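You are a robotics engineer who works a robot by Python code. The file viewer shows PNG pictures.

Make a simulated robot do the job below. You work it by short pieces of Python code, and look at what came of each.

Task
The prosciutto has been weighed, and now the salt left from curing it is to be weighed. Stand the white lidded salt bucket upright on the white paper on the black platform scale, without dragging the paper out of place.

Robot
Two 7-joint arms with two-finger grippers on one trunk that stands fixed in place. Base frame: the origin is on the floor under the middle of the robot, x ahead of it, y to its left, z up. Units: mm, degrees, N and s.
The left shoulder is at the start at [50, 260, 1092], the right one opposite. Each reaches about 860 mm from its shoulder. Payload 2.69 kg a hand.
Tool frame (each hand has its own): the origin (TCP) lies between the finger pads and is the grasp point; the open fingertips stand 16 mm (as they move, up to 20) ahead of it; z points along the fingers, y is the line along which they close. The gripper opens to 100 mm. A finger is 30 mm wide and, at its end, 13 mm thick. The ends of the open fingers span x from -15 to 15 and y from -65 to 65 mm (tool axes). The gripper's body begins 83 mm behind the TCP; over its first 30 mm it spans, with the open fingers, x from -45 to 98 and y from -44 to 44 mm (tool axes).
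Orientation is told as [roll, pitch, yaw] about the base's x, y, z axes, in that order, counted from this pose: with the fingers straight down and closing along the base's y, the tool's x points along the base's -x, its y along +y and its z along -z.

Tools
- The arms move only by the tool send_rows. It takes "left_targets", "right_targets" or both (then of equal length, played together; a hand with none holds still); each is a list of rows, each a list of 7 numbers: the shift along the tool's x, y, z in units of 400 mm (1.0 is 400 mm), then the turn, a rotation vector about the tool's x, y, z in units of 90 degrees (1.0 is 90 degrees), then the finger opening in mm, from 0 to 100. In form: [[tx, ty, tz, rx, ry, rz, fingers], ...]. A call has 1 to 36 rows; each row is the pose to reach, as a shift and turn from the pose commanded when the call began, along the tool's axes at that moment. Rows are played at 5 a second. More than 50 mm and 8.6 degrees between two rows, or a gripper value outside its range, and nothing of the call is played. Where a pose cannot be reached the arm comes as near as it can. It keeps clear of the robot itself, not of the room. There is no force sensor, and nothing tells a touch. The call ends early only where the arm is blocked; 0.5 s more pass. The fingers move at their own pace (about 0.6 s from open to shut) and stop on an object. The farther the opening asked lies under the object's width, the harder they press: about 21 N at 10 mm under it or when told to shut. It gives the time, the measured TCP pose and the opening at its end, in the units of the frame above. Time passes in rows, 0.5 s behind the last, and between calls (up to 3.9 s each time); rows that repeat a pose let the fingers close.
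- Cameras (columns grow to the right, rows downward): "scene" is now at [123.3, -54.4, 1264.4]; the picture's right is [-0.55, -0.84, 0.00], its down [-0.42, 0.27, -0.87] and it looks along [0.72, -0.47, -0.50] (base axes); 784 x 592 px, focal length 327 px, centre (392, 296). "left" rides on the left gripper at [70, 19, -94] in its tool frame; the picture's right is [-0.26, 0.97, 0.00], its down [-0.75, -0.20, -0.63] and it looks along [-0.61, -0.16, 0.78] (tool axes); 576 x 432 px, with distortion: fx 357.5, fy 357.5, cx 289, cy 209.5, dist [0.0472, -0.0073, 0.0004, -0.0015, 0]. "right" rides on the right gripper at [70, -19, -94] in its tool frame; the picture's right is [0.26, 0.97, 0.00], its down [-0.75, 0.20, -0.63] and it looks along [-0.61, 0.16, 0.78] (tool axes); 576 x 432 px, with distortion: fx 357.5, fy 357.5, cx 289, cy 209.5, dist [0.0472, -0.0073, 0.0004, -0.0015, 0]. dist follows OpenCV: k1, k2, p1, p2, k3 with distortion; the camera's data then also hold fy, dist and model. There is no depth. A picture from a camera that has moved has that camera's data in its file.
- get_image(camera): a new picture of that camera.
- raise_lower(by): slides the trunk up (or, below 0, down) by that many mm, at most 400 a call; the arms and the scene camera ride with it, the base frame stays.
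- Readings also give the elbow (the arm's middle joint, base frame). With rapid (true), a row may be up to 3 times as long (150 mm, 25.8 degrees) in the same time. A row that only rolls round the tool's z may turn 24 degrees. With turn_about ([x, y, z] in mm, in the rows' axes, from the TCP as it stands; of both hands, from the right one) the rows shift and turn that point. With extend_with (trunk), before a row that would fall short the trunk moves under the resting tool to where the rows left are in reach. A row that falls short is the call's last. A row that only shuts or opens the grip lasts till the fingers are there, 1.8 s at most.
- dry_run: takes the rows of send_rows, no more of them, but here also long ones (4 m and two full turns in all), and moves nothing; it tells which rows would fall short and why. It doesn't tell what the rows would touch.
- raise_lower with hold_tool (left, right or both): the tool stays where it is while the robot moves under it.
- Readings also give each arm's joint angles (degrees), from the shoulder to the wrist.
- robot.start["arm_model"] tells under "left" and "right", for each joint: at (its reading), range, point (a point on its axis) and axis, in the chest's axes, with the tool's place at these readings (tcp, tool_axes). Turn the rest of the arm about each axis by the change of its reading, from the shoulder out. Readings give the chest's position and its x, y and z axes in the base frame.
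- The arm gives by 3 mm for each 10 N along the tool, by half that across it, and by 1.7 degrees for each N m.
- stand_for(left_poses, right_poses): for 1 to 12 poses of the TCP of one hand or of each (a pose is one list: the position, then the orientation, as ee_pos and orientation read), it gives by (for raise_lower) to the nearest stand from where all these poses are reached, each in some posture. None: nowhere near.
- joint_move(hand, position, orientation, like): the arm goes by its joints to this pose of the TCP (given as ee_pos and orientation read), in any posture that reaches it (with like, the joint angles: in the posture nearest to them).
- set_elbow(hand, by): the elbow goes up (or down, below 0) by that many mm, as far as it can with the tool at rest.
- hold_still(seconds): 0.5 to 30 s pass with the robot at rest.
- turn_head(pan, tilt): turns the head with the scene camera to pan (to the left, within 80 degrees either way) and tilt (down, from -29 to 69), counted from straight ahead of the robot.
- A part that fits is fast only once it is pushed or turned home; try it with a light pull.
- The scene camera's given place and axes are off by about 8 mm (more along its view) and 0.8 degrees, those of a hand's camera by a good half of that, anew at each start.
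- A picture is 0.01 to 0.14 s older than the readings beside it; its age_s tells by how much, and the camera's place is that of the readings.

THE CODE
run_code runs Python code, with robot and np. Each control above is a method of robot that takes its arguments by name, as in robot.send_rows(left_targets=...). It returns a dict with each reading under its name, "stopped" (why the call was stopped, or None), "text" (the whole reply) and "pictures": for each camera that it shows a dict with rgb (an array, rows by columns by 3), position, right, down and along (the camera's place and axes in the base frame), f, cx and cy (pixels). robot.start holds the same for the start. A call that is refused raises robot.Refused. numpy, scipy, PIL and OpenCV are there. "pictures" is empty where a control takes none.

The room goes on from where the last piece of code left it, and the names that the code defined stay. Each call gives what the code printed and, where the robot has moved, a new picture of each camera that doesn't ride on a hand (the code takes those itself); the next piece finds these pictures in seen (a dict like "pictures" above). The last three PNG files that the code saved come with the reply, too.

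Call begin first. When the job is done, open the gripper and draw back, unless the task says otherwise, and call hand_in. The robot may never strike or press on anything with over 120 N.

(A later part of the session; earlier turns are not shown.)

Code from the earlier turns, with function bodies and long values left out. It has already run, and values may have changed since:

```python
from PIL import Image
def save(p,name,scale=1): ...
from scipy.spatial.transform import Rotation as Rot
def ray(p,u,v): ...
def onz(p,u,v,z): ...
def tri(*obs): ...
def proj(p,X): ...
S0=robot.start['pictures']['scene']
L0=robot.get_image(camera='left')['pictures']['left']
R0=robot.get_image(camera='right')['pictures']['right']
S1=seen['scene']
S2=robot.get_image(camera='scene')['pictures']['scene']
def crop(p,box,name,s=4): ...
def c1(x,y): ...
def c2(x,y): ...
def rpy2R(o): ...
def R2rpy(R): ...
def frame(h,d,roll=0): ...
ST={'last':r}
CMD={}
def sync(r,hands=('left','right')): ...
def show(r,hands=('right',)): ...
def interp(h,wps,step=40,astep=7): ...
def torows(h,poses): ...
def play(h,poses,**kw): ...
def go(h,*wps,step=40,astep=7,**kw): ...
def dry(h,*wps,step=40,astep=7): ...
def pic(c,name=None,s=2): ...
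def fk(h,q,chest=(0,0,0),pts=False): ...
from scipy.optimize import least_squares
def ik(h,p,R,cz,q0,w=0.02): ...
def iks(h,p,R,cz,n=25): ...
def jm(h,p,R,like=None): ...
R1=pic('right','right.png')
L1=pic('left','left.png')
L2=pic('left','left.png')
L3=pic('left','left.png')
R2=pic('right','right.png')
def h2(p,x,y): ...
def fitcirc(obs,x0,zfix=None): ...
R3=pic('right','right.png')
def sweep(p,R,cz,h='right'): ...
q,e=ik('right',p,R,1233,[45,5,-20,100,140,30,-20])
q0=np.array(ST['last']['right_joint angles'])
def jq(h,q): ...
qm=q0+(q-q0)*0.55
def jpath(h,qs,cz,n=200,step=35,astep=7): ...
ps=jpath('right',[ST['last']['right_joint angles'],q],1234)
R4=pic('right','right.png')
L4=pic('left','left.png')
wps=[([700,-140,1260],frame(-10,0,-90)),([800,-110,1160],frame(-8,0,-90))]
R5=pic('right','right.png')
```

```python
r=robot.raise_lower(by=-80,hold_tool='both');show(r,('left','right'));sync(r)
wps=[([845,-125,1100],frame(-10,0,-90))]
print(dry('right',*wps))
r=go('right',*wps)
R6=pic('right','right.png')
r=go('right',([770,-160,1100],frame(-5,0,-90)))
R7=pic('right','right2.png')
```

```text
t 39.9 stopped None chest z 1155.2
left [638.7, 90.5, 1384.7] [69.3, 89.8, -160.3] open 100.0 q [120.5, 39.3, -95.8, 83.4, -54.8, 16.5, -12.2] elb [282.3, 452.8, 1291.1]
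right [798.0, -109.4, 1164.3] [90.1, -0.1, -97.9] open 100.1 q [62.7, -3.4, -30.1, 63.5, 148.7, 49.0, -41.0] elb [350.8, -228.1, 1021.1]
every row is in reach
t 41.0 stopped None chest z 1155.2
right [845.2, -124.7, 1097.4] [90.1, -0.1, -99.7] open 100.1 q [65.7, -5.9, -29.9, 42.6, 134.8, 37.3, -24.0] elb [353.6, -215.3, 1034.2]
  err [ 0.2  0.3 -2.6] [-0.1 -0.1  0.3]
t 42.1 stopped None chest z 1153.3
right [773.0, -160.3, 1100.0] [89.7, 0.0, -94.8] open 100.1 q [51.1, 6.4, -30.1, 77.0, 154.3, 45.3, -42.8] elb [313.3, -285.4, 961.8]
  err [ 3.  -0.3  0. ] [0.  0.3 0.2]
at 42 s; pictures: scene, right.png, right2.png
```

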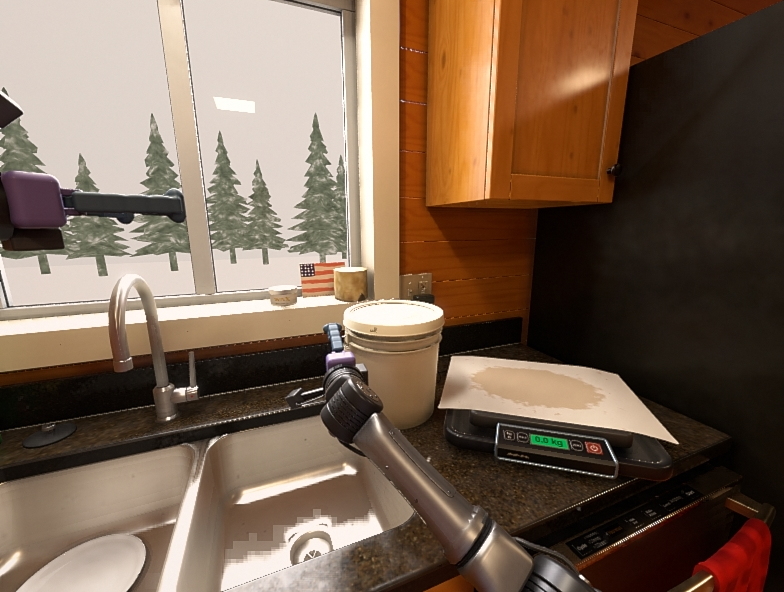

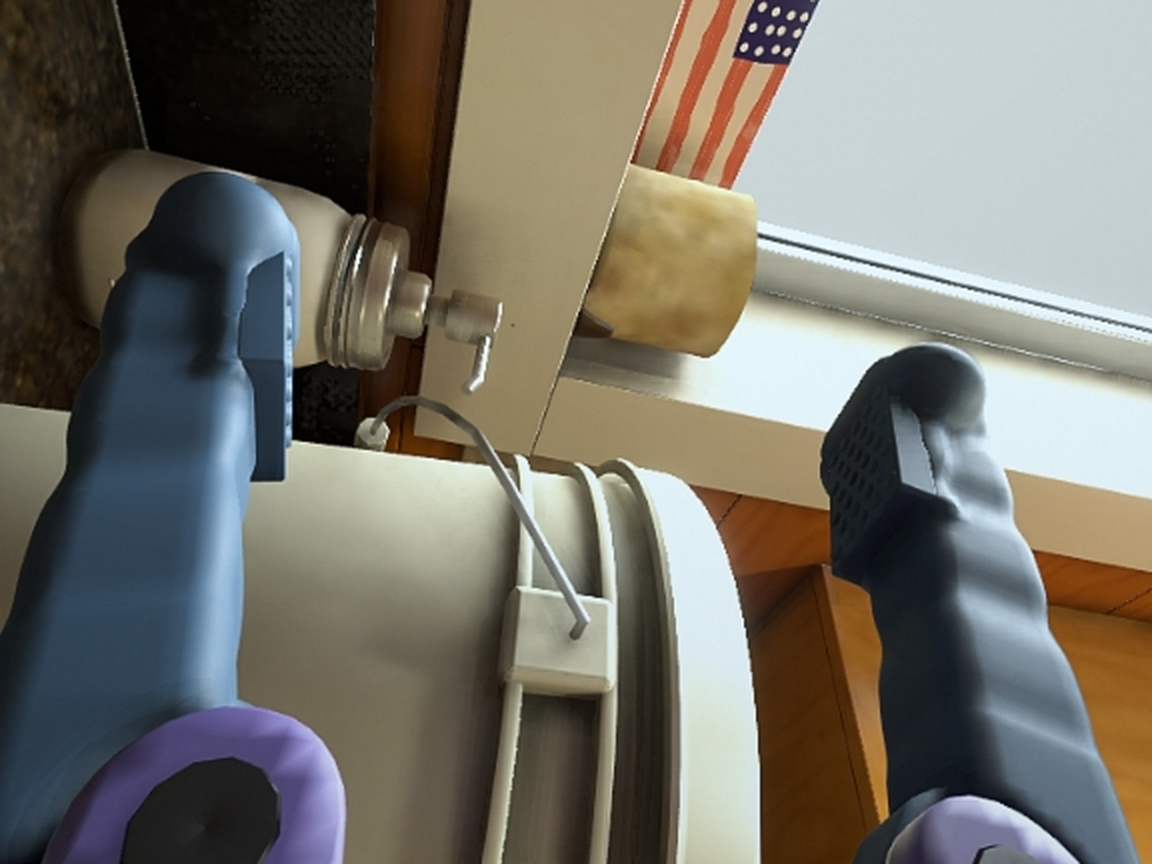

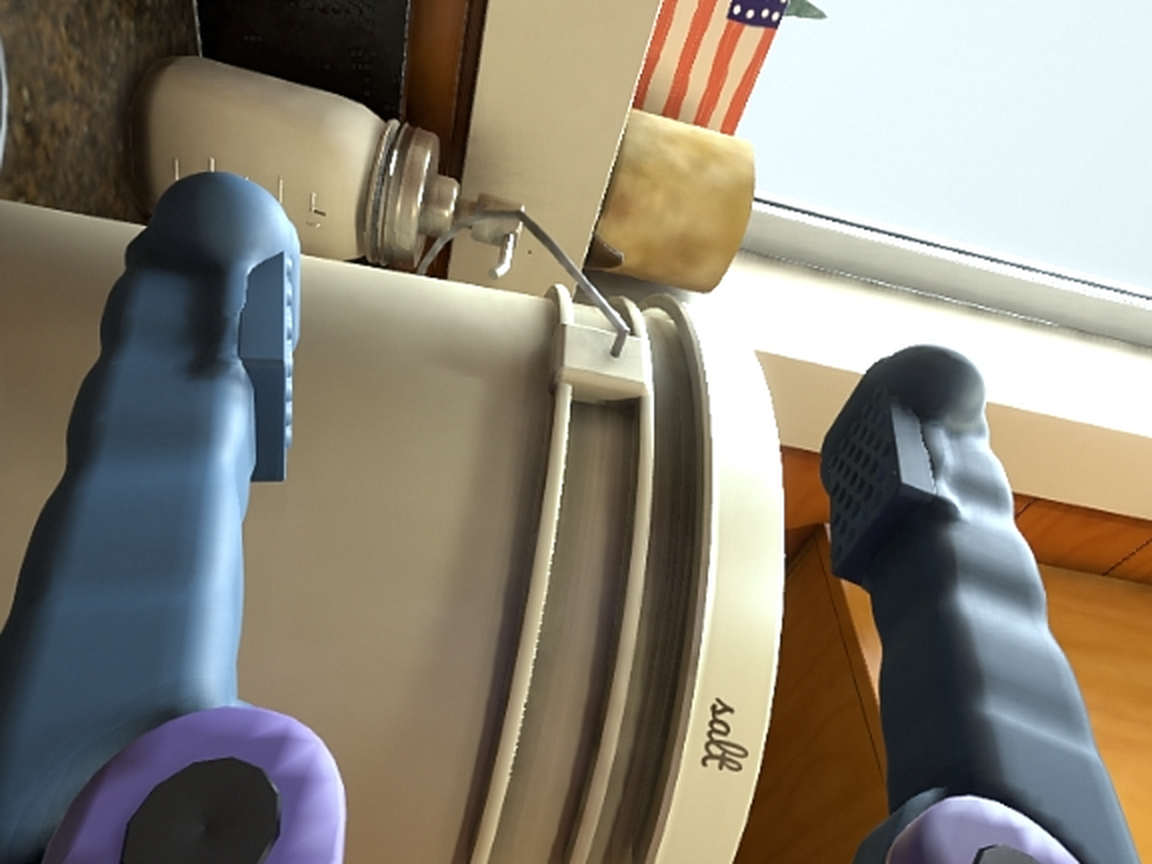

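```python
IM=dict(S0=S0,S1=S1,S2=S2,L0=L0,L1=L1,L2=L2,L3=L3,L4=L4,R0=R0,R1=R1,R2=R2,R3=R3,R4=R4,R5=R5,R6=R6,R7=R7)
def H(n,x,y): return (n,x/2-0.25,y/2-0.25)
def C1(x,y): return ('S1',)+c1(x,y)[1:]
def C2(x,y): return ('S2',)+c2(x,y)[1:]
F=dict(
dotA=[H('R1',490,135),H('R2',487,203),H('L2',533,307),H('L3',532,262),H('R5',414,289),H('R6',512,325),H('R7',529,253)],
dotB=[H('R1',233,65),H('R2',127,111),H('R3',113,47),H('L4',439,429)],
sill=[H('R1',601,208),H('R2',636,284),H('L2',613,276),H('R3',521,204),H('R6',414,435)],
hole=[H('L1',888,41),H('L2',724,455),H('L3',751,417),H('L4',721,377),H('R5',357,484),H('R6',574,635),H('R7',615,354)],
welb=[H('R5',358,467),H('R6',586,621),H('R7',625,331),H('L3',741,428),H('L2',717,464)],
bend=[H('R6',477,433),H('R7',521,214),H('L3',660,447),H('L2',655,475)],
gripend=[H('R6',372,432),H('L3',660,383),H('L2',647,410),H('L1',845,19)],
ptip=[H('R5',346,332),H('R6',469,390),H('R7',495,274),H('L2',603,371),H('L3',609,333),H('L4',641,326)],
pc1=[H('R1',474,572),H('R2',457,823),H('R3',356,585),H('R0',416,612),C1(715,792),C2(702,891),('S0',370,262)],
pc4=[H('R1',688,383),H('R2',735,506),H('R3',615,386),C1(792,523),C2(782,523)],
speck=[('S0',362.3,306.3),H('L0',374,423),H('R0',516,515),H('R1',361,685),('S1',429,431),('S2',427,504)],
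plate_tr=[H('R1',785,86),H('R2',908,155),H('R3',701,67),H('L2',628,64),H('L4',683,83),C1(670,24),C2(666,17)],
cabbl=[H('R4',398,277),H('R5',740,535),H('R6',822,565),('S1',427,185),('S2',426,238)],
salt=[H('R7',722,737),H('L4',855,327),H('L2',904,393),C1(322,303),C2(327,460),H('L0',464,746)],
)
def adj(p,d):
    B=np.stack([p['right'],p['down'],p['along']],1)
    B2=B@Rot.from_rotvec(np.radians(d[3:])).as_matrix()
    q=dict(p);q['position']=np.array(p['position'])+B@d[:3];q['right'],q['down'],q['along']=B2.T
    return q
names=list(F)
X0=np.array([tri(*[(IM[n],u,v) for n,u,v in F[k]])[0] for k in names])
def res(a):
    D=dict(S=a[:6],L=a[6:12],R=a[12:18]);X=a[18:].reshape(-1,3);out=[]
    A={n:adj(p,D[n[0]]) for n,p in IM.items()}
    for k,x in zip(names,X):
        for n,u,v in F[k]: out+=list((proj(A[n],x)[0]-[u,v])/0.8)
    out+=list(a[:3]/6)+list(a[3:6]/0.6)+list(a[6:9]/3)+list(a[9:12]/0.4)+list(a[12:15]/3)+list(a[15:18]/0.4)
    return np.array(out)
s=least_squares(res,np.r_[np.zeros(18),X0.ravel()],loss='soft_l1')
CAL=dict(S=s.x[:6],L=s.x[6:12],R=s.x[12:18]);print({k:v.round(2) for k,v in CAL.items()})
PT=dict(zip(names,s.x[18:].reshape(-1,3)));i=0
for k in names:
    n=len(F[k]);print(k,PT[k].round(1),np.linalg.norm(s.fun[i:i+2*n].reshape(-1,2),axis=1).round(1));i+=2*n
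```

```text
{'S': array([-5.57, -6.66, 10.4 , -0.32, -0.1 ,  0.12]), 'L': array([-2.84, -1.  ,  6.54,  0.02, -0.4 ,  0.92]), 'R': array([ 1.  ,  3.  ,  0.1 , -0.03, -0.14,  0.59])}
dotA [1078.9 -320.7 1100.6] [0.2 1.1 0.3 1.4 0.3 0.1 0.6]
dotB [1082.4  -99.2 1098.3] [ 0.3  0.3  1.5 15.3]
sill [1079.8 -438.8 1053.3] [0.4 1.  1.1 1.8 0.5]
hole [ 839.2 -202.5 1117.8] [0.2 1.1 0.7 0.7 1.7 0.2 0.7]
welb [ 839.2 -194.2 1118.4] [0.9 0.5 1.2 0.2 1.3]
bend [ 891.3 -196.5 1085.9] [0.5 1.4 1.9 0.8]
gripend [ 954.4 -283.3 1046.9] [1.5 0.8 0.8 1.4]
ptip [ 985.1 -281.2 1081.9] [1.2 1.2 0.7 0.4 0.5 0.8]
pc1 [ 716.8 -376.1  966.4] [0.8 0.6 1.3 0.6 0.5 0.3 0.6]
pc4 [ 953.3 -558.1  967.5] [1.2 1.9 1.2 0.5 0.3]
speck [ 637.6 -310.5  914.4] [0.2 0.5 0.6 0.4 0.3 0.9]
plate_tr [1093.1 -558.5 1207.3] [0.7 2.  2.3 0.7 1.  0.5 0.3]
cabbl [1098.6 -539.  1420.3] [0.7 1.1 0.7 0.3 0.8]
salt [ 754.1 -240.6 1153. ] [0.5 1.5 0.6 0.6 0.4 0.4]
at 42 s; pictures: none, as the robot has not moved
```

```python
F['dotB']=F['dotB'][:3]
s=least_squares(res,s.x,loss='soft_l1');CAL=dict(S=s.x[:6],L=s.x[6:12],R=s.x[12:18]);PT=dict(zip(names,s.x[18:].reshape(-1,3)))
A={n:adj(p,CAL[n[0]]) for n,p in IM.items()}
def pic(c,name=None,s=2):
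    p=adj(robot.get_image(camera=c)['pictures'][c],CAL[c[0].upper()])
    if name: save(p,name,s)
    return p
def circ(c,r,z,n=360):
    t=np.linspace(0,2*np.pi,n);return np.stack([c[0]+r*np.cos(t),c[1]+r*np.sin(t),np.full(n,z)],1)
def cres(obs,c,r,z):
    out=[]
    for n,u,v in obs:
        P=circ(c,r,z,1500);p=A[n];C=(P-p['position']);ok=(C@p['along'])/np.linalg.norm(C,axis=1)>0.6
        uv=proj(p,P[ok]);dd=np.linalg.norm(uv-[u,v],axis=1);j=min(max(dd.argmin(),1),len(uv)-2)
        t=uv[j+1]-uv[j-1];t/=np.linalg.norm(t);e=np.array([u,v])-uv[j]
        out.append(t[0]*e[1]-t[1]*e[0])
    return out
topo=[H('R2',*a) for a in [(300,312),(400,295),(500,312),(600,376),(650,455)]]+[H('R1',*a) for a in [(290,188),(350,155),(420,146),(500,160),(580,205),(620,262)]]+[H('L2',*a) for a in [(640,250),(720,202),(840,176),(920,181)]]+[H('L3',*a) for a in [(650,187),(760,124),(900,90),(1000,86),(1100,101)]]+[H('R3',*a) for a in [(100,160),(180,120),(270,110),(400,127),(490,187)]]+[H('R7',*a) for a in [(784,520),(772,700),(745,850)]]+[H('R6',*a) for a in [(745,620),(760,800)]]+[H('R5',*a) for a in [(517,520),(490,700)]]
sk=[H('R7',*a) for a in [(712,450),(700,620),(660,820)]]+[H('R6',*a) for a in [(660,510),(678,650),(678,820)]]+[H('R5',*a) for a in [(458,410),(430,570),(380,820)]]+[H('L3',*a) for a in [(760,377),(840,381),(910,375)]]+[H('R2',*a) for a in [(380,827),(520,787),(600,725)]]
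baso=[H('R1',*a) for a in [(340,530),(380,553),(425,560),(470,551),(505,530)]]+[H('L2',*a) for a in [(730,590),(780,615),(840,624),(900,610),(940,577)]]+[H('L3',*a) for a in [(760,610),(820,645),(890,656),(950,647),(995,630)]]
sb=least_squares(lambda a:cres(topo,a[:2],a[2],a[3])+cres(sk,a[:2],a[4],a[5])+cres(baso,a[:2],a[6],915),[838,-320,114,1168,117,1143,92],diff_step=1e-4)
print(sb.x.round(1),sb.fun.round(1))
BC=sb.x[:2]
for k in ['hole','welb','bend','gripend','ptip','pc1','pc4']:
    d=PT[k][:2]-BC;print(k,PT[k].round(1),'r',np.linalg.norm(d).round(1),'az',np.degrees(np.arctan2(d[1],d[0])).round(1))
```

```text
[ 840.  -320.2  114.2 1166.1  119.4 1143.6   98. ] [-0.6 -0.9 -0.7 -0.1 -0.3 -1.1 -1.  -0.6 -0.2  0.3  0.7  0.3 -1.3 -1.4
 -1.  -0.7 -0.3 -0.1 -0.6  0.2 -1.3 -0.8 -0.4  3.8  3.4  0.6  0.7 -3.2
 -1.1 -0.2  0.1  0.8 -0.7  0.9  2.6 -2.2 -1.6 -1.6  1.7  0.1  0.5  0.4
  0.5  0.5 -0.9 -1.4  0.5  1.   0.7  0.5  0.2  0.6  0.5 -1.1 -0.5  0.4
  0.9 -0.4 -0.4 -1.  -1.4  0.4]
hole [ 839.1 -202.1 1118.1] r 118.1 az 90.4
welb [ 839.1 -193.8 1118.7] r 126.4 az 90.4
bend [ 891.1 -196.  1086.2] r 134.3 az 67.6
gripend [ 954.2 -282.8 1047.2] r 120.2 az 18.1
ptip [ 984.8 -280.6 1082.2] r 150.1 az 15.3
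pc1 [ 716.8 -376.1  966.4] r 135.2 az -155.6
pc4 [ 953.3 -558.1  967.5] r 263.4 az -64.5
at 42 s; pictures: none, as the robot has not moved
```

```python
r=ST['last'];pT=np.array(r['right_ee_pos']);RT=rpy2R(r['right_orientation'])
p=A['R7'];TC=dict(p);TC['position']=RT.T@(p['position']-pT)
for k in ('right','down','along'): TC[k]=RT.T@p[k]
print({k:TC[k].round(3) for k in ('position','right','down','along')})
TM=dict(TC)
for k in ('position','right','down','along'): TM[k]=TC[k]*[1,-1,1]
for n,a,b in [('pad near +x',(286,360),(900,484)),('pad far +x',(284,250),(886,386)),('pad near -x',(285,480),(835,573)),('pad back near +x',(240,360),(935,496)),('pivot',(205,825),(1010,895))]:
    print(n,tri(h2(TC,*a),h2(TM,*b)))
for n,a,b in [('tip top',(212,172),(935,343)),('bulb',(215,222),(940,390))]:
    print(n,tri(h2(TC,*a),h2(TM,*b)))
# wire curve
th=np.radians(-32);nrm=np.array([-np.sin(th),0,np.cos(th)]);e1=np.array([np.cos(th),0,np.sin(th)]);PV=np.array([839.5,-320,1118.4])
for n,pts in [('R6',[(586,621),(530,525),(477,433),(450,412),(420,400),(400,402),(385,412),(375,428)]),('R7',[(625,331),(570,266),(521,214),(480,216),(450,232),(430,255)])]:
    for a in pts:
        o,d=ray(*h2(A[n],*a));X=o+d*((PV-o)@nrm)/(d@nrm)-PV;print(n,round(X@e1,1),round(X[1],1))
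```

```text
{'position': array([ 68.682, -19.791, -96.252]), 'right': array([ 0.247,  0.969, -0.005]), 'down': array([-0.753,  0.189, -0.63 ]), 'along': array([-0.61 ,  0.159,  0.776])}
pad near +x (array([ 11.7, -41.6, -23.7]), [0.3, 0.3])
pad far +x (array([ 11.1, -49.8,   3. ]), [0.3, 0.3])
pad near -x (array([ -8.1, -41.5, -24.2]), [0.0, 0.0])
pad back near +x (array([ 11.7, -46.3, -25.1]), [0.1, 0.1])
pivot (array([ 11.6, -31.1, -74.6]), [0.3, 0.3])
tip top (array([ 12.2, -66. ,  20.7]), [0.2, 0.2])
bulb (array([ 12.6, -59.4,   3.5]), [0.6, 0.6])
R6 -0.7 126.6
R6 28.0 125.4
R6 60.4 124.6
R6 76.5 115.4
R6 96.3 99.0
R6 111.0 81.7
R6 123.1 62.4
R6 131.7 42.5
R7 0.1 125.8
R7 30.5 125.9
R7 61.4 124.3
R7 86.3 108.5
R7 106.4 89.4
R7 120.8 69.6
at 42 s; pictures: none, as the robot has not moved
```

```python
PV=np.array([839.6,-320.1,1118.4])
Bt=np.array([0,-57,6.])
def Bpose(X,Y,h,hd=-17,dn=-8,roll=-90,op=100,B=Bt):
    R=frame(hd,dn,roll);return (PV+[X,Y,h]-R@B,R,op)
def whereB(B=Bt):
    r=ST['last'];return (np.array(r['right_ee_pos'])+rpy2R(r['right_orientation'])@B-PV).round(1)
wps=[Bpose(-20,185,-58,-10),Bpose(44,160,-58,-14),Bpose(44,140,-58)]
print(dry('right',*wps,Bpose(44,132,-58),Bpose(44,132,65)))
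r=go('right',*wps,step=20);print(whereB())
R8=pic('right','right.png');L8=pic('left','left.png')
```

```text
every row is in reach
t 44.1 stopped None chest z 1153.2
right [870.6, -176.2, 1113.7] [97.8, 0.1, -106.9] open 100.1 q [74.3, -7.3, -31.0, 21.8, 109.3, 34.9, 5.2] elb [367.6, -209.5, 1084.4]
  err [ 0.3 -0.2 -2.3] [0.2 0.2 0.1]
[ 44.1 140.  -60.4]
at 44 s; pictures: scene, right.png, left.png
```

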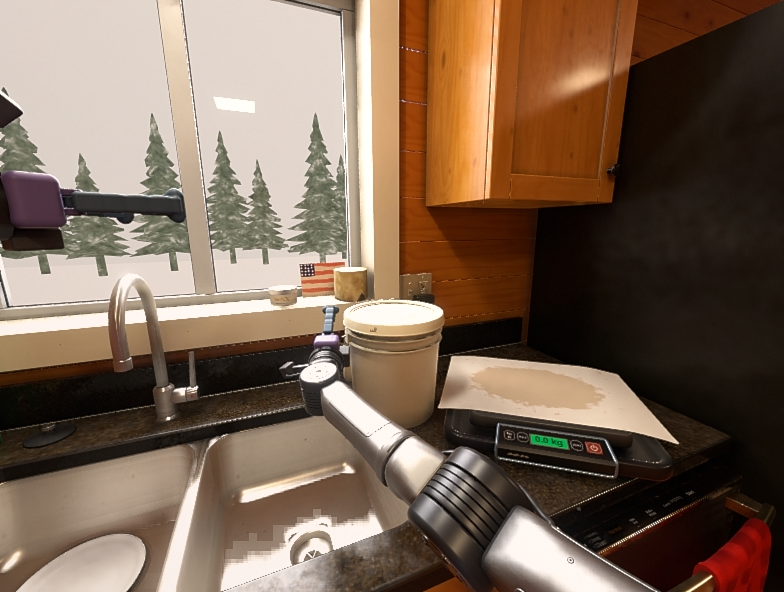

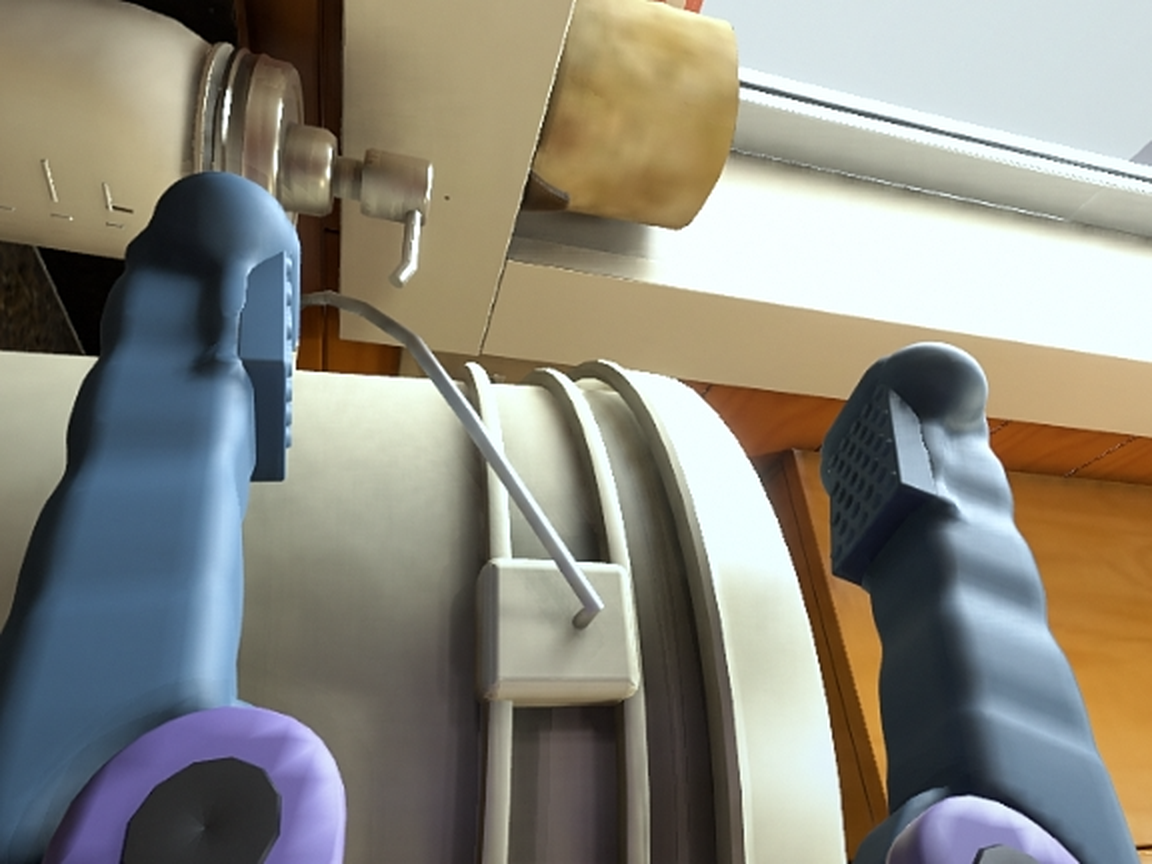

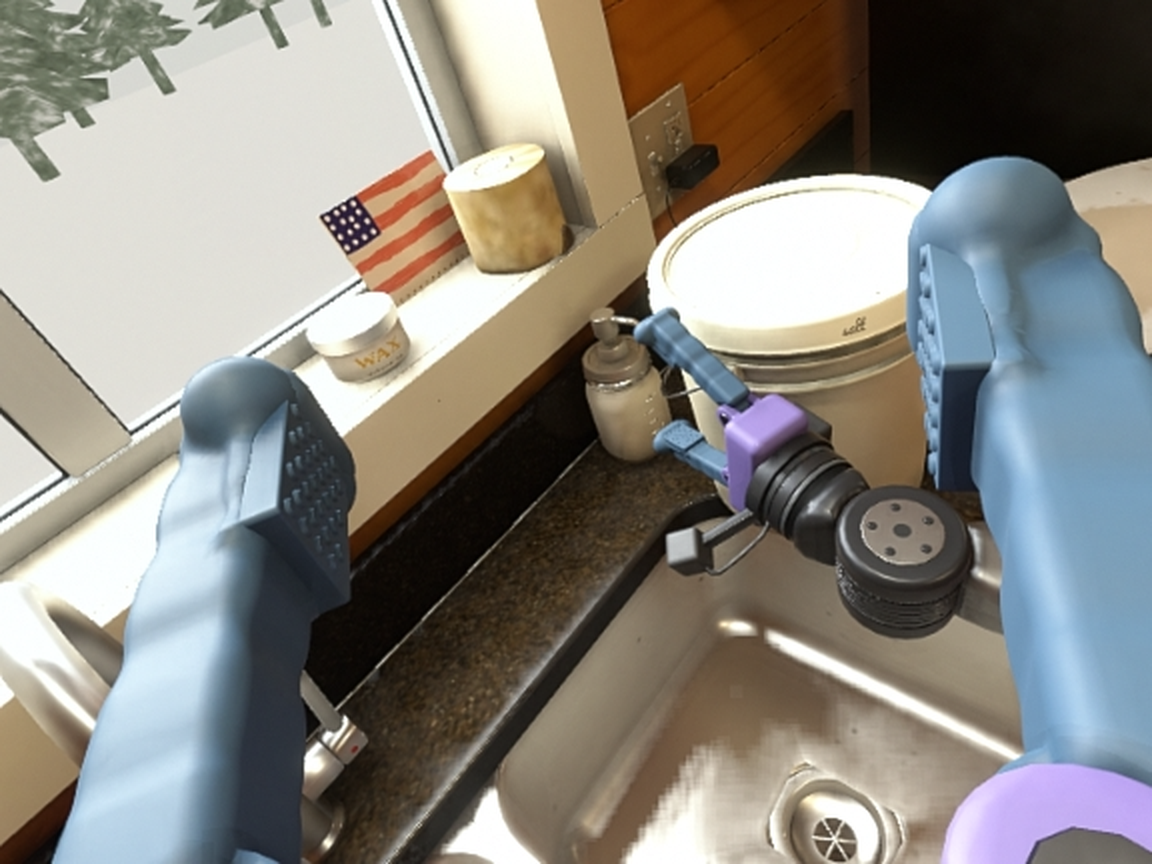

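```python
from PIL import ImageDraw
WC=np.array([(0,118),(0,126),(61,125),(76,116),(96,99),(111,82),(123,62),(132,42),(134,37),(134,0)]);WC=np.r_[WC,WC[::-1]*[1,-1]]
def bail(th,c=None,yaw=0):
    c=PV if c is None else c;th=np.radians(th)
    P=np.stack([WC[:,0]*np.cos(th),WC[:,1],WC[:,0]*np.sin(th)],1)
    return c+Rot.from_euler('z',yaw,degrees=True).apply(P)
def over(p,curves,name,s=2):
    im=Image.fromarray(p['rgb']);im=im.resize((im.width*s,im.height*s),Image.LANCZOS);d=ImageDraw.Draw(im)
    for P,col in curves:
        C=P-p['position'];ok=(C@p['along'])/np.linalg.norm(C,axis=1)>0.55
        uv=(proj(p,P)+0.25*0+0.5)*s-0.5
        for i in range(len(P)-1):
            if ok[i] and ok[i+1]: d.line([tuple(uv[i]),tuple(uv[i+1])],fill=col,width=1)
    im.save(name)
def model(th,c=None,yaw=0):
    c=PV if c is None else c
    return [(bail(th,c,yaw),'red'),(circ(c,119,c[2]+25.2,90),'green'),(circ(c,114.5,c[2]+48,90),'green'),(circ(c,97,c[2]-203,90),'green')]
over(R8,model(-32),'o0.png')
r=go('right',Bpose(44,130,-58),Bpose(44,130,-20),step=6);print(whereB())
R9=pic('right');over(R9,model(-32),'o1.png')
r=go('right',Bpose(44,130,-50),step=6);print(whereB())
R10=pic('right');over(R10,model(-32),'o2.png')
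```

```text
t 46.2 stopped None chest z 1153.2
right [871.9, -185.9, 1152.1] [97.8, 0.2, -106.9] open 100.1 q [75.7, -6.5, -26.5, 25.8, 113.9, 33.9, -4.6] elb [368.2, -215.5, 1089.2]
  err [ 1.6  0.1 -1.9] [0.2 0.1 0.1]
[ 45.4 130.4 -22. ]
t 47.5 stopped None chest z 1153.3
right [871.8, -186.6, 1123.7] [97.9, 0.1, -106.9] open 100.1 q [73.8, -6.4, -28.2, 24.5, 109.9, 34.0, 1.4] elb [371.4, -214.4, 1075.5]
  err [ 1.5 -0.6 -0.3] [0.1 0.1 0.1]
[ 45.4 129.6 -50.3]
at 47 s; pictures: scene, o0.png, o1.png, o2.png
```

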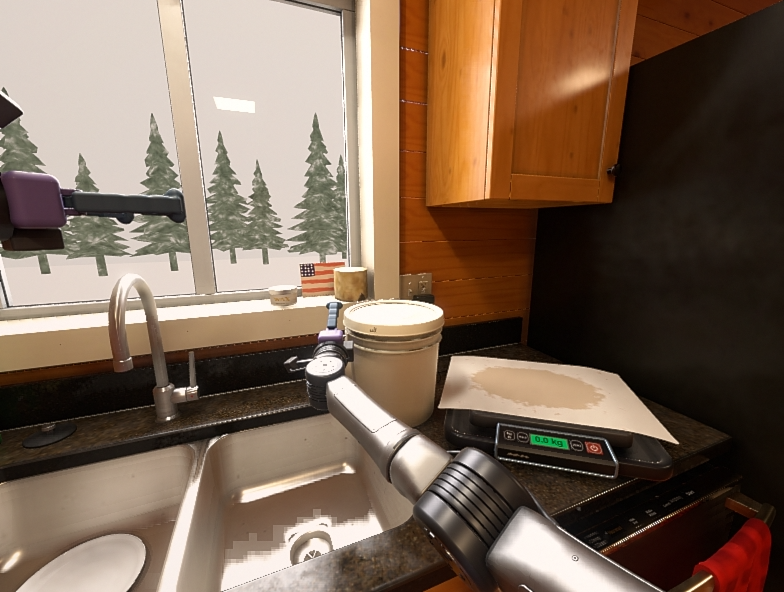

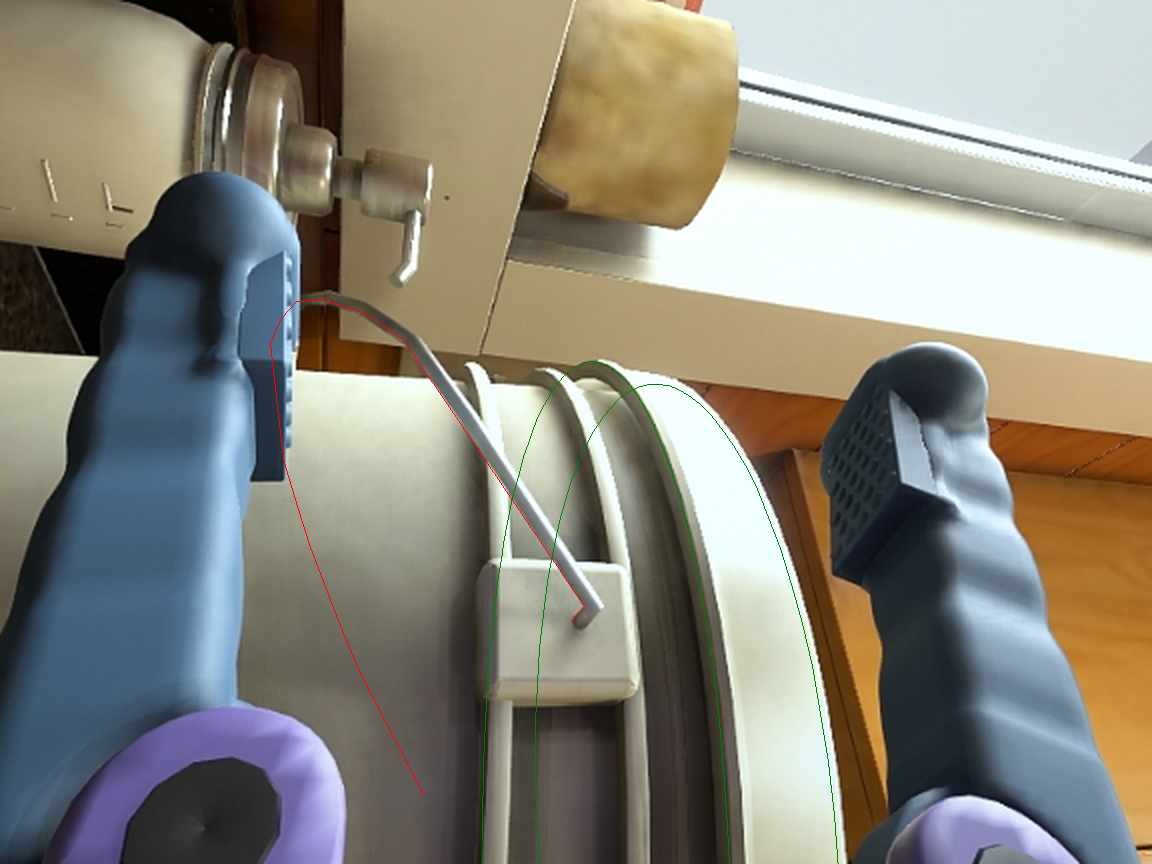

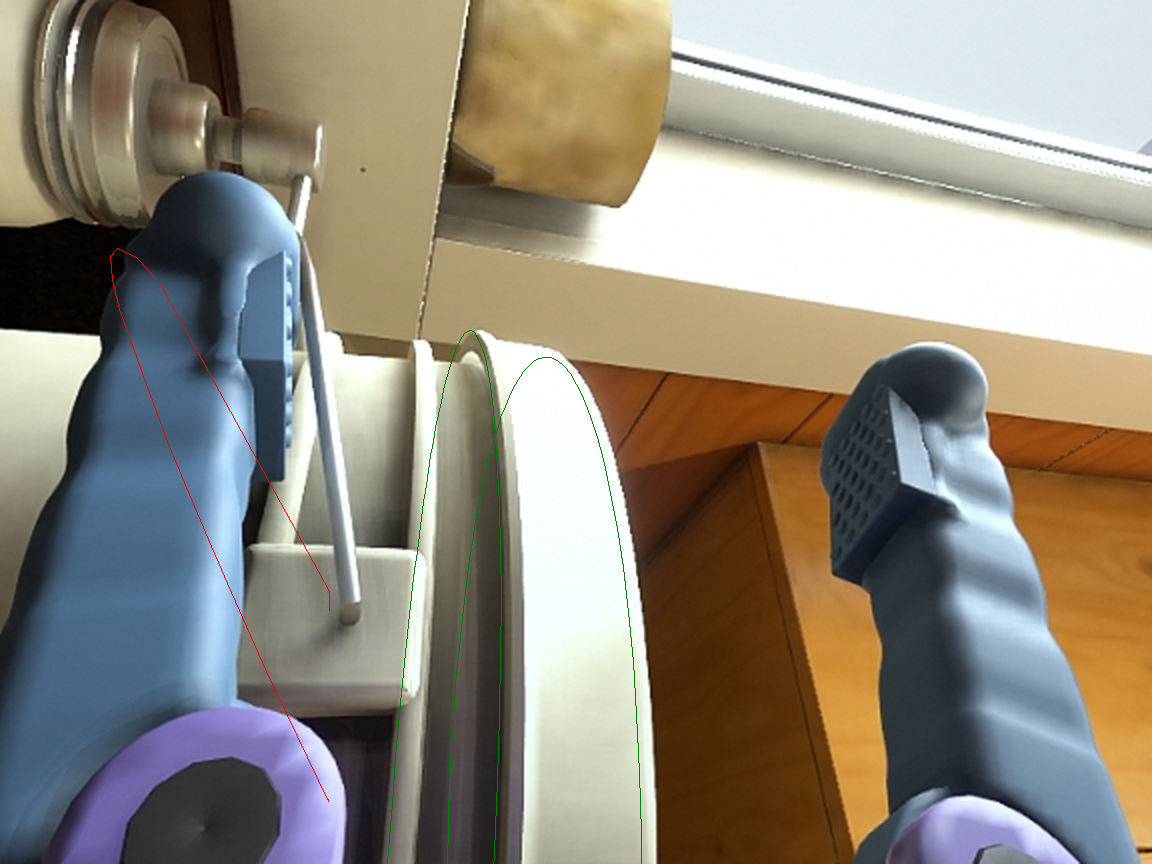

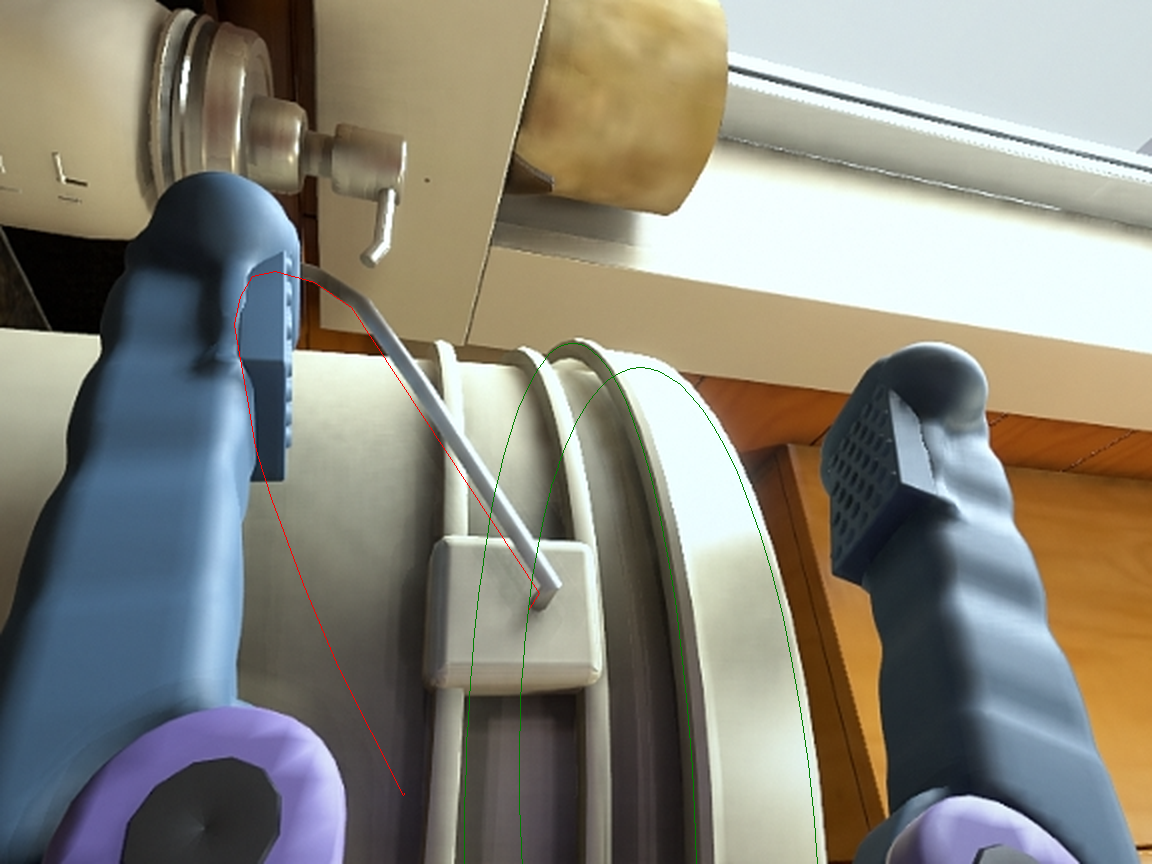

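```python
r=go('right',Bpose(43,130,-15),Bpose(43,132,10),step=6);print(whereB())
R11=pic('right');over(R11,model(25),'o1.png')
L11=pic('left');crop(L11,(270,70,500,260),'o2.png',4)
```

```text
t 50.0 stopped None chest z 1153.0
right [869.3, -183.2, 1180.9] [97.8, 0.2, -106.9] open 100.1 q [77.2, -6.0, -26.9, 28.6, 120.6, 35.1, -11.3] elb [375.6, -215.2, 1101.2]
  err [-0.   0.8 -3.1] [0.2 0.1 0.1]
[ 42.8 133.1   6.8]
at 50 s; pictures: scene, o1.png, o2.png
```

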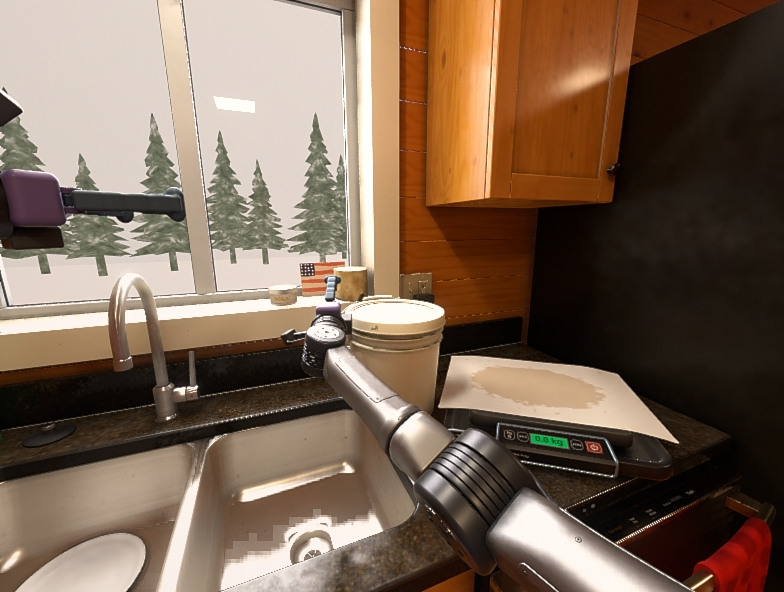

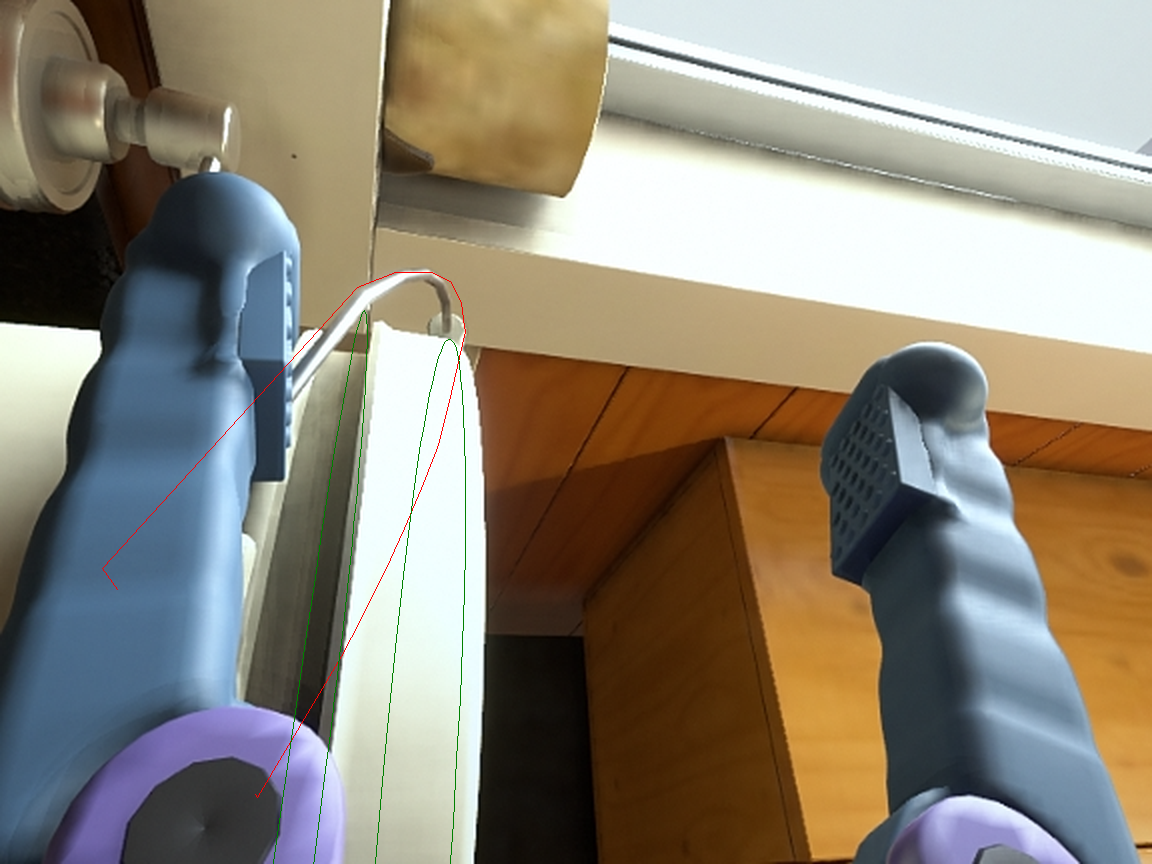

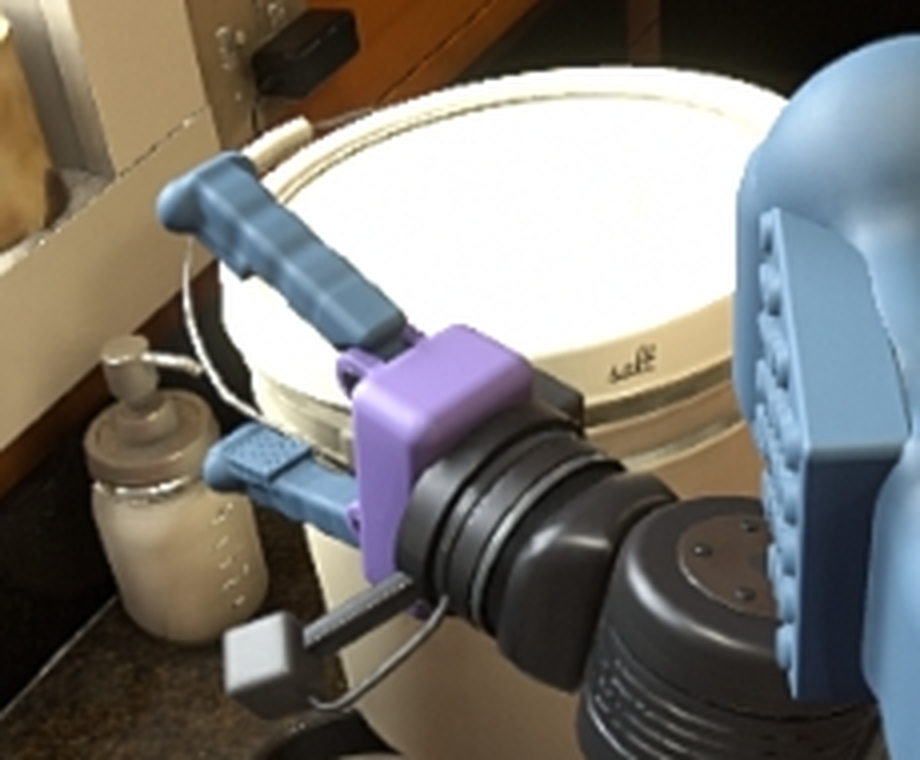

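```python
r=go('right',Bpose(43,131,15),Bpose(42,131,42),step=5);print(whereB())
R12=pic('right');over(R12,model(53),'o1.png')
L12=pic('left');crop(L12,(270,50,500,240),'o2.png',4)
```

```text
t 52.0 stopped None chest z 1153.0
right [868.1, -184.8, 1215.1] [97.9, 0.3, -106.8] open 100.1 q [80.0, -6.5, -24.3, 28.6, 123.7, 35.0, -17.1] elb [372.6, -216.8, 1114.4]
  err [-0.2  0.2 -0.9] [0.3 0.  0.2]
[ 41.8 131.6  41.1]
at 52 s; pictures: scene, o1.png, o2.png
```

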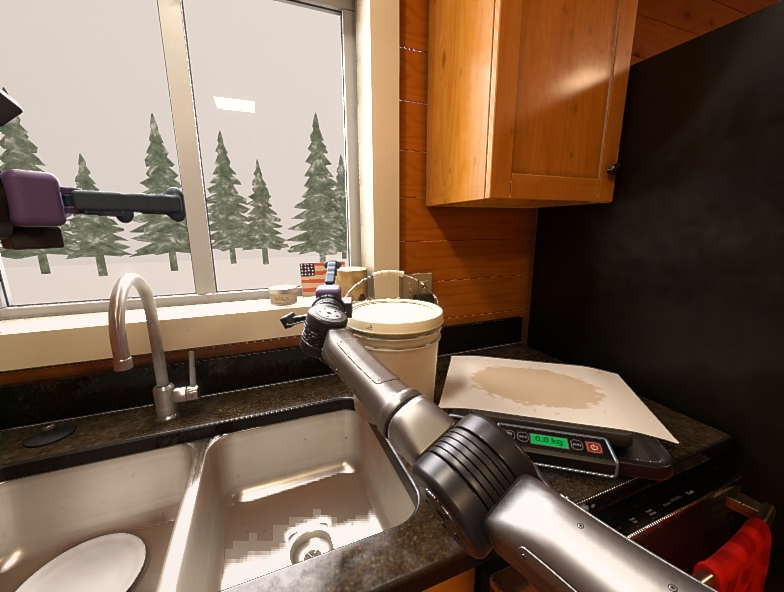

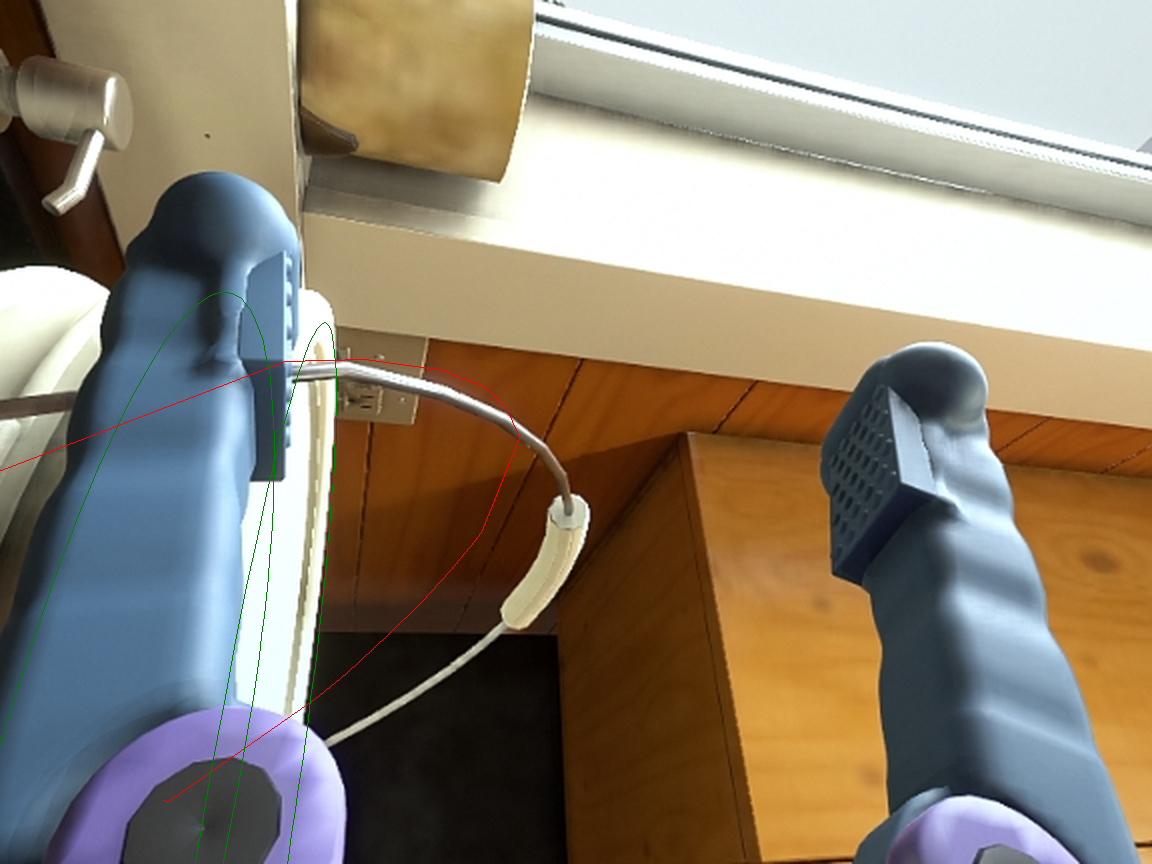

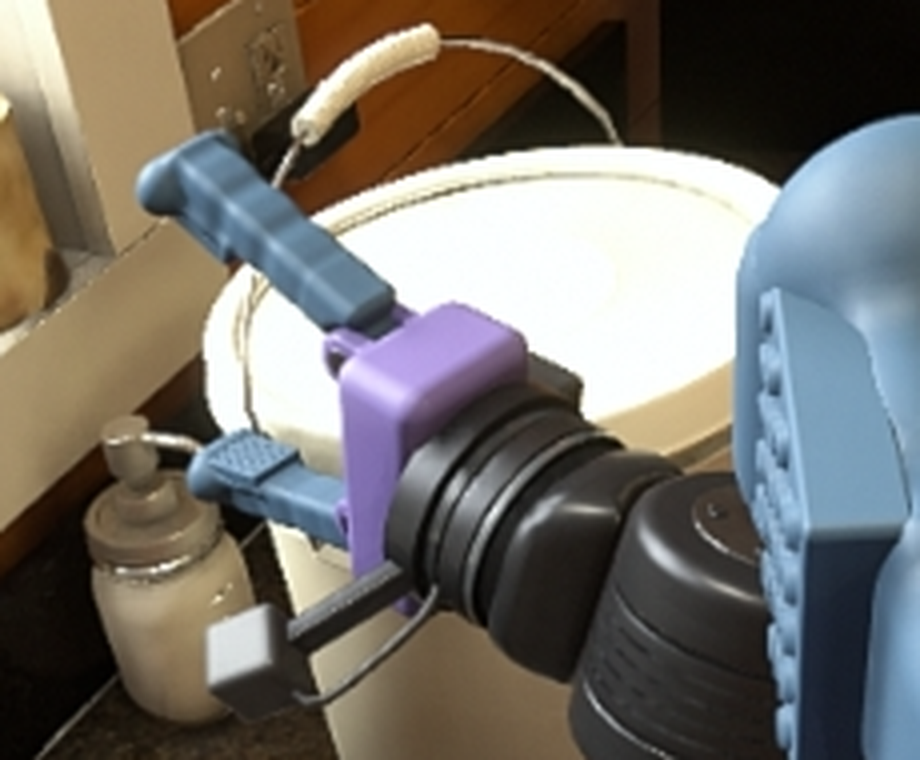

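```python
def cmp(ps,box,name,s=4):
    x0,y0,x1,y1=box
    im=np.concatenate([p['rgb'][y0:y1,x0:x1] for p in ps],1)
    Image.fromarray(im).resize((im.shape[1]*s,im.shape[0]*s),Image.LANCZOS).save(name)
over(L11,model(23),'t1.png',4);over(L12,model(60),'t2.png',4)
a=Image.open('t1.png').crop((1150,250,2000,1150));b=Image.open('t2.png').crop((1150,250,2000,1150))
im=Image.new('RGB',(1700,900));im.paste(a,(0,0));im.paste(b,(850,0));im.save('o1.png')
import os;os.remove('t1.png');os.remove('t2.png')
S12=pic('scene');crop(S12,(270,240,470,440),'o2.png',5)
```

```text
at 52 s; pictures: o1.png, o2.png
```

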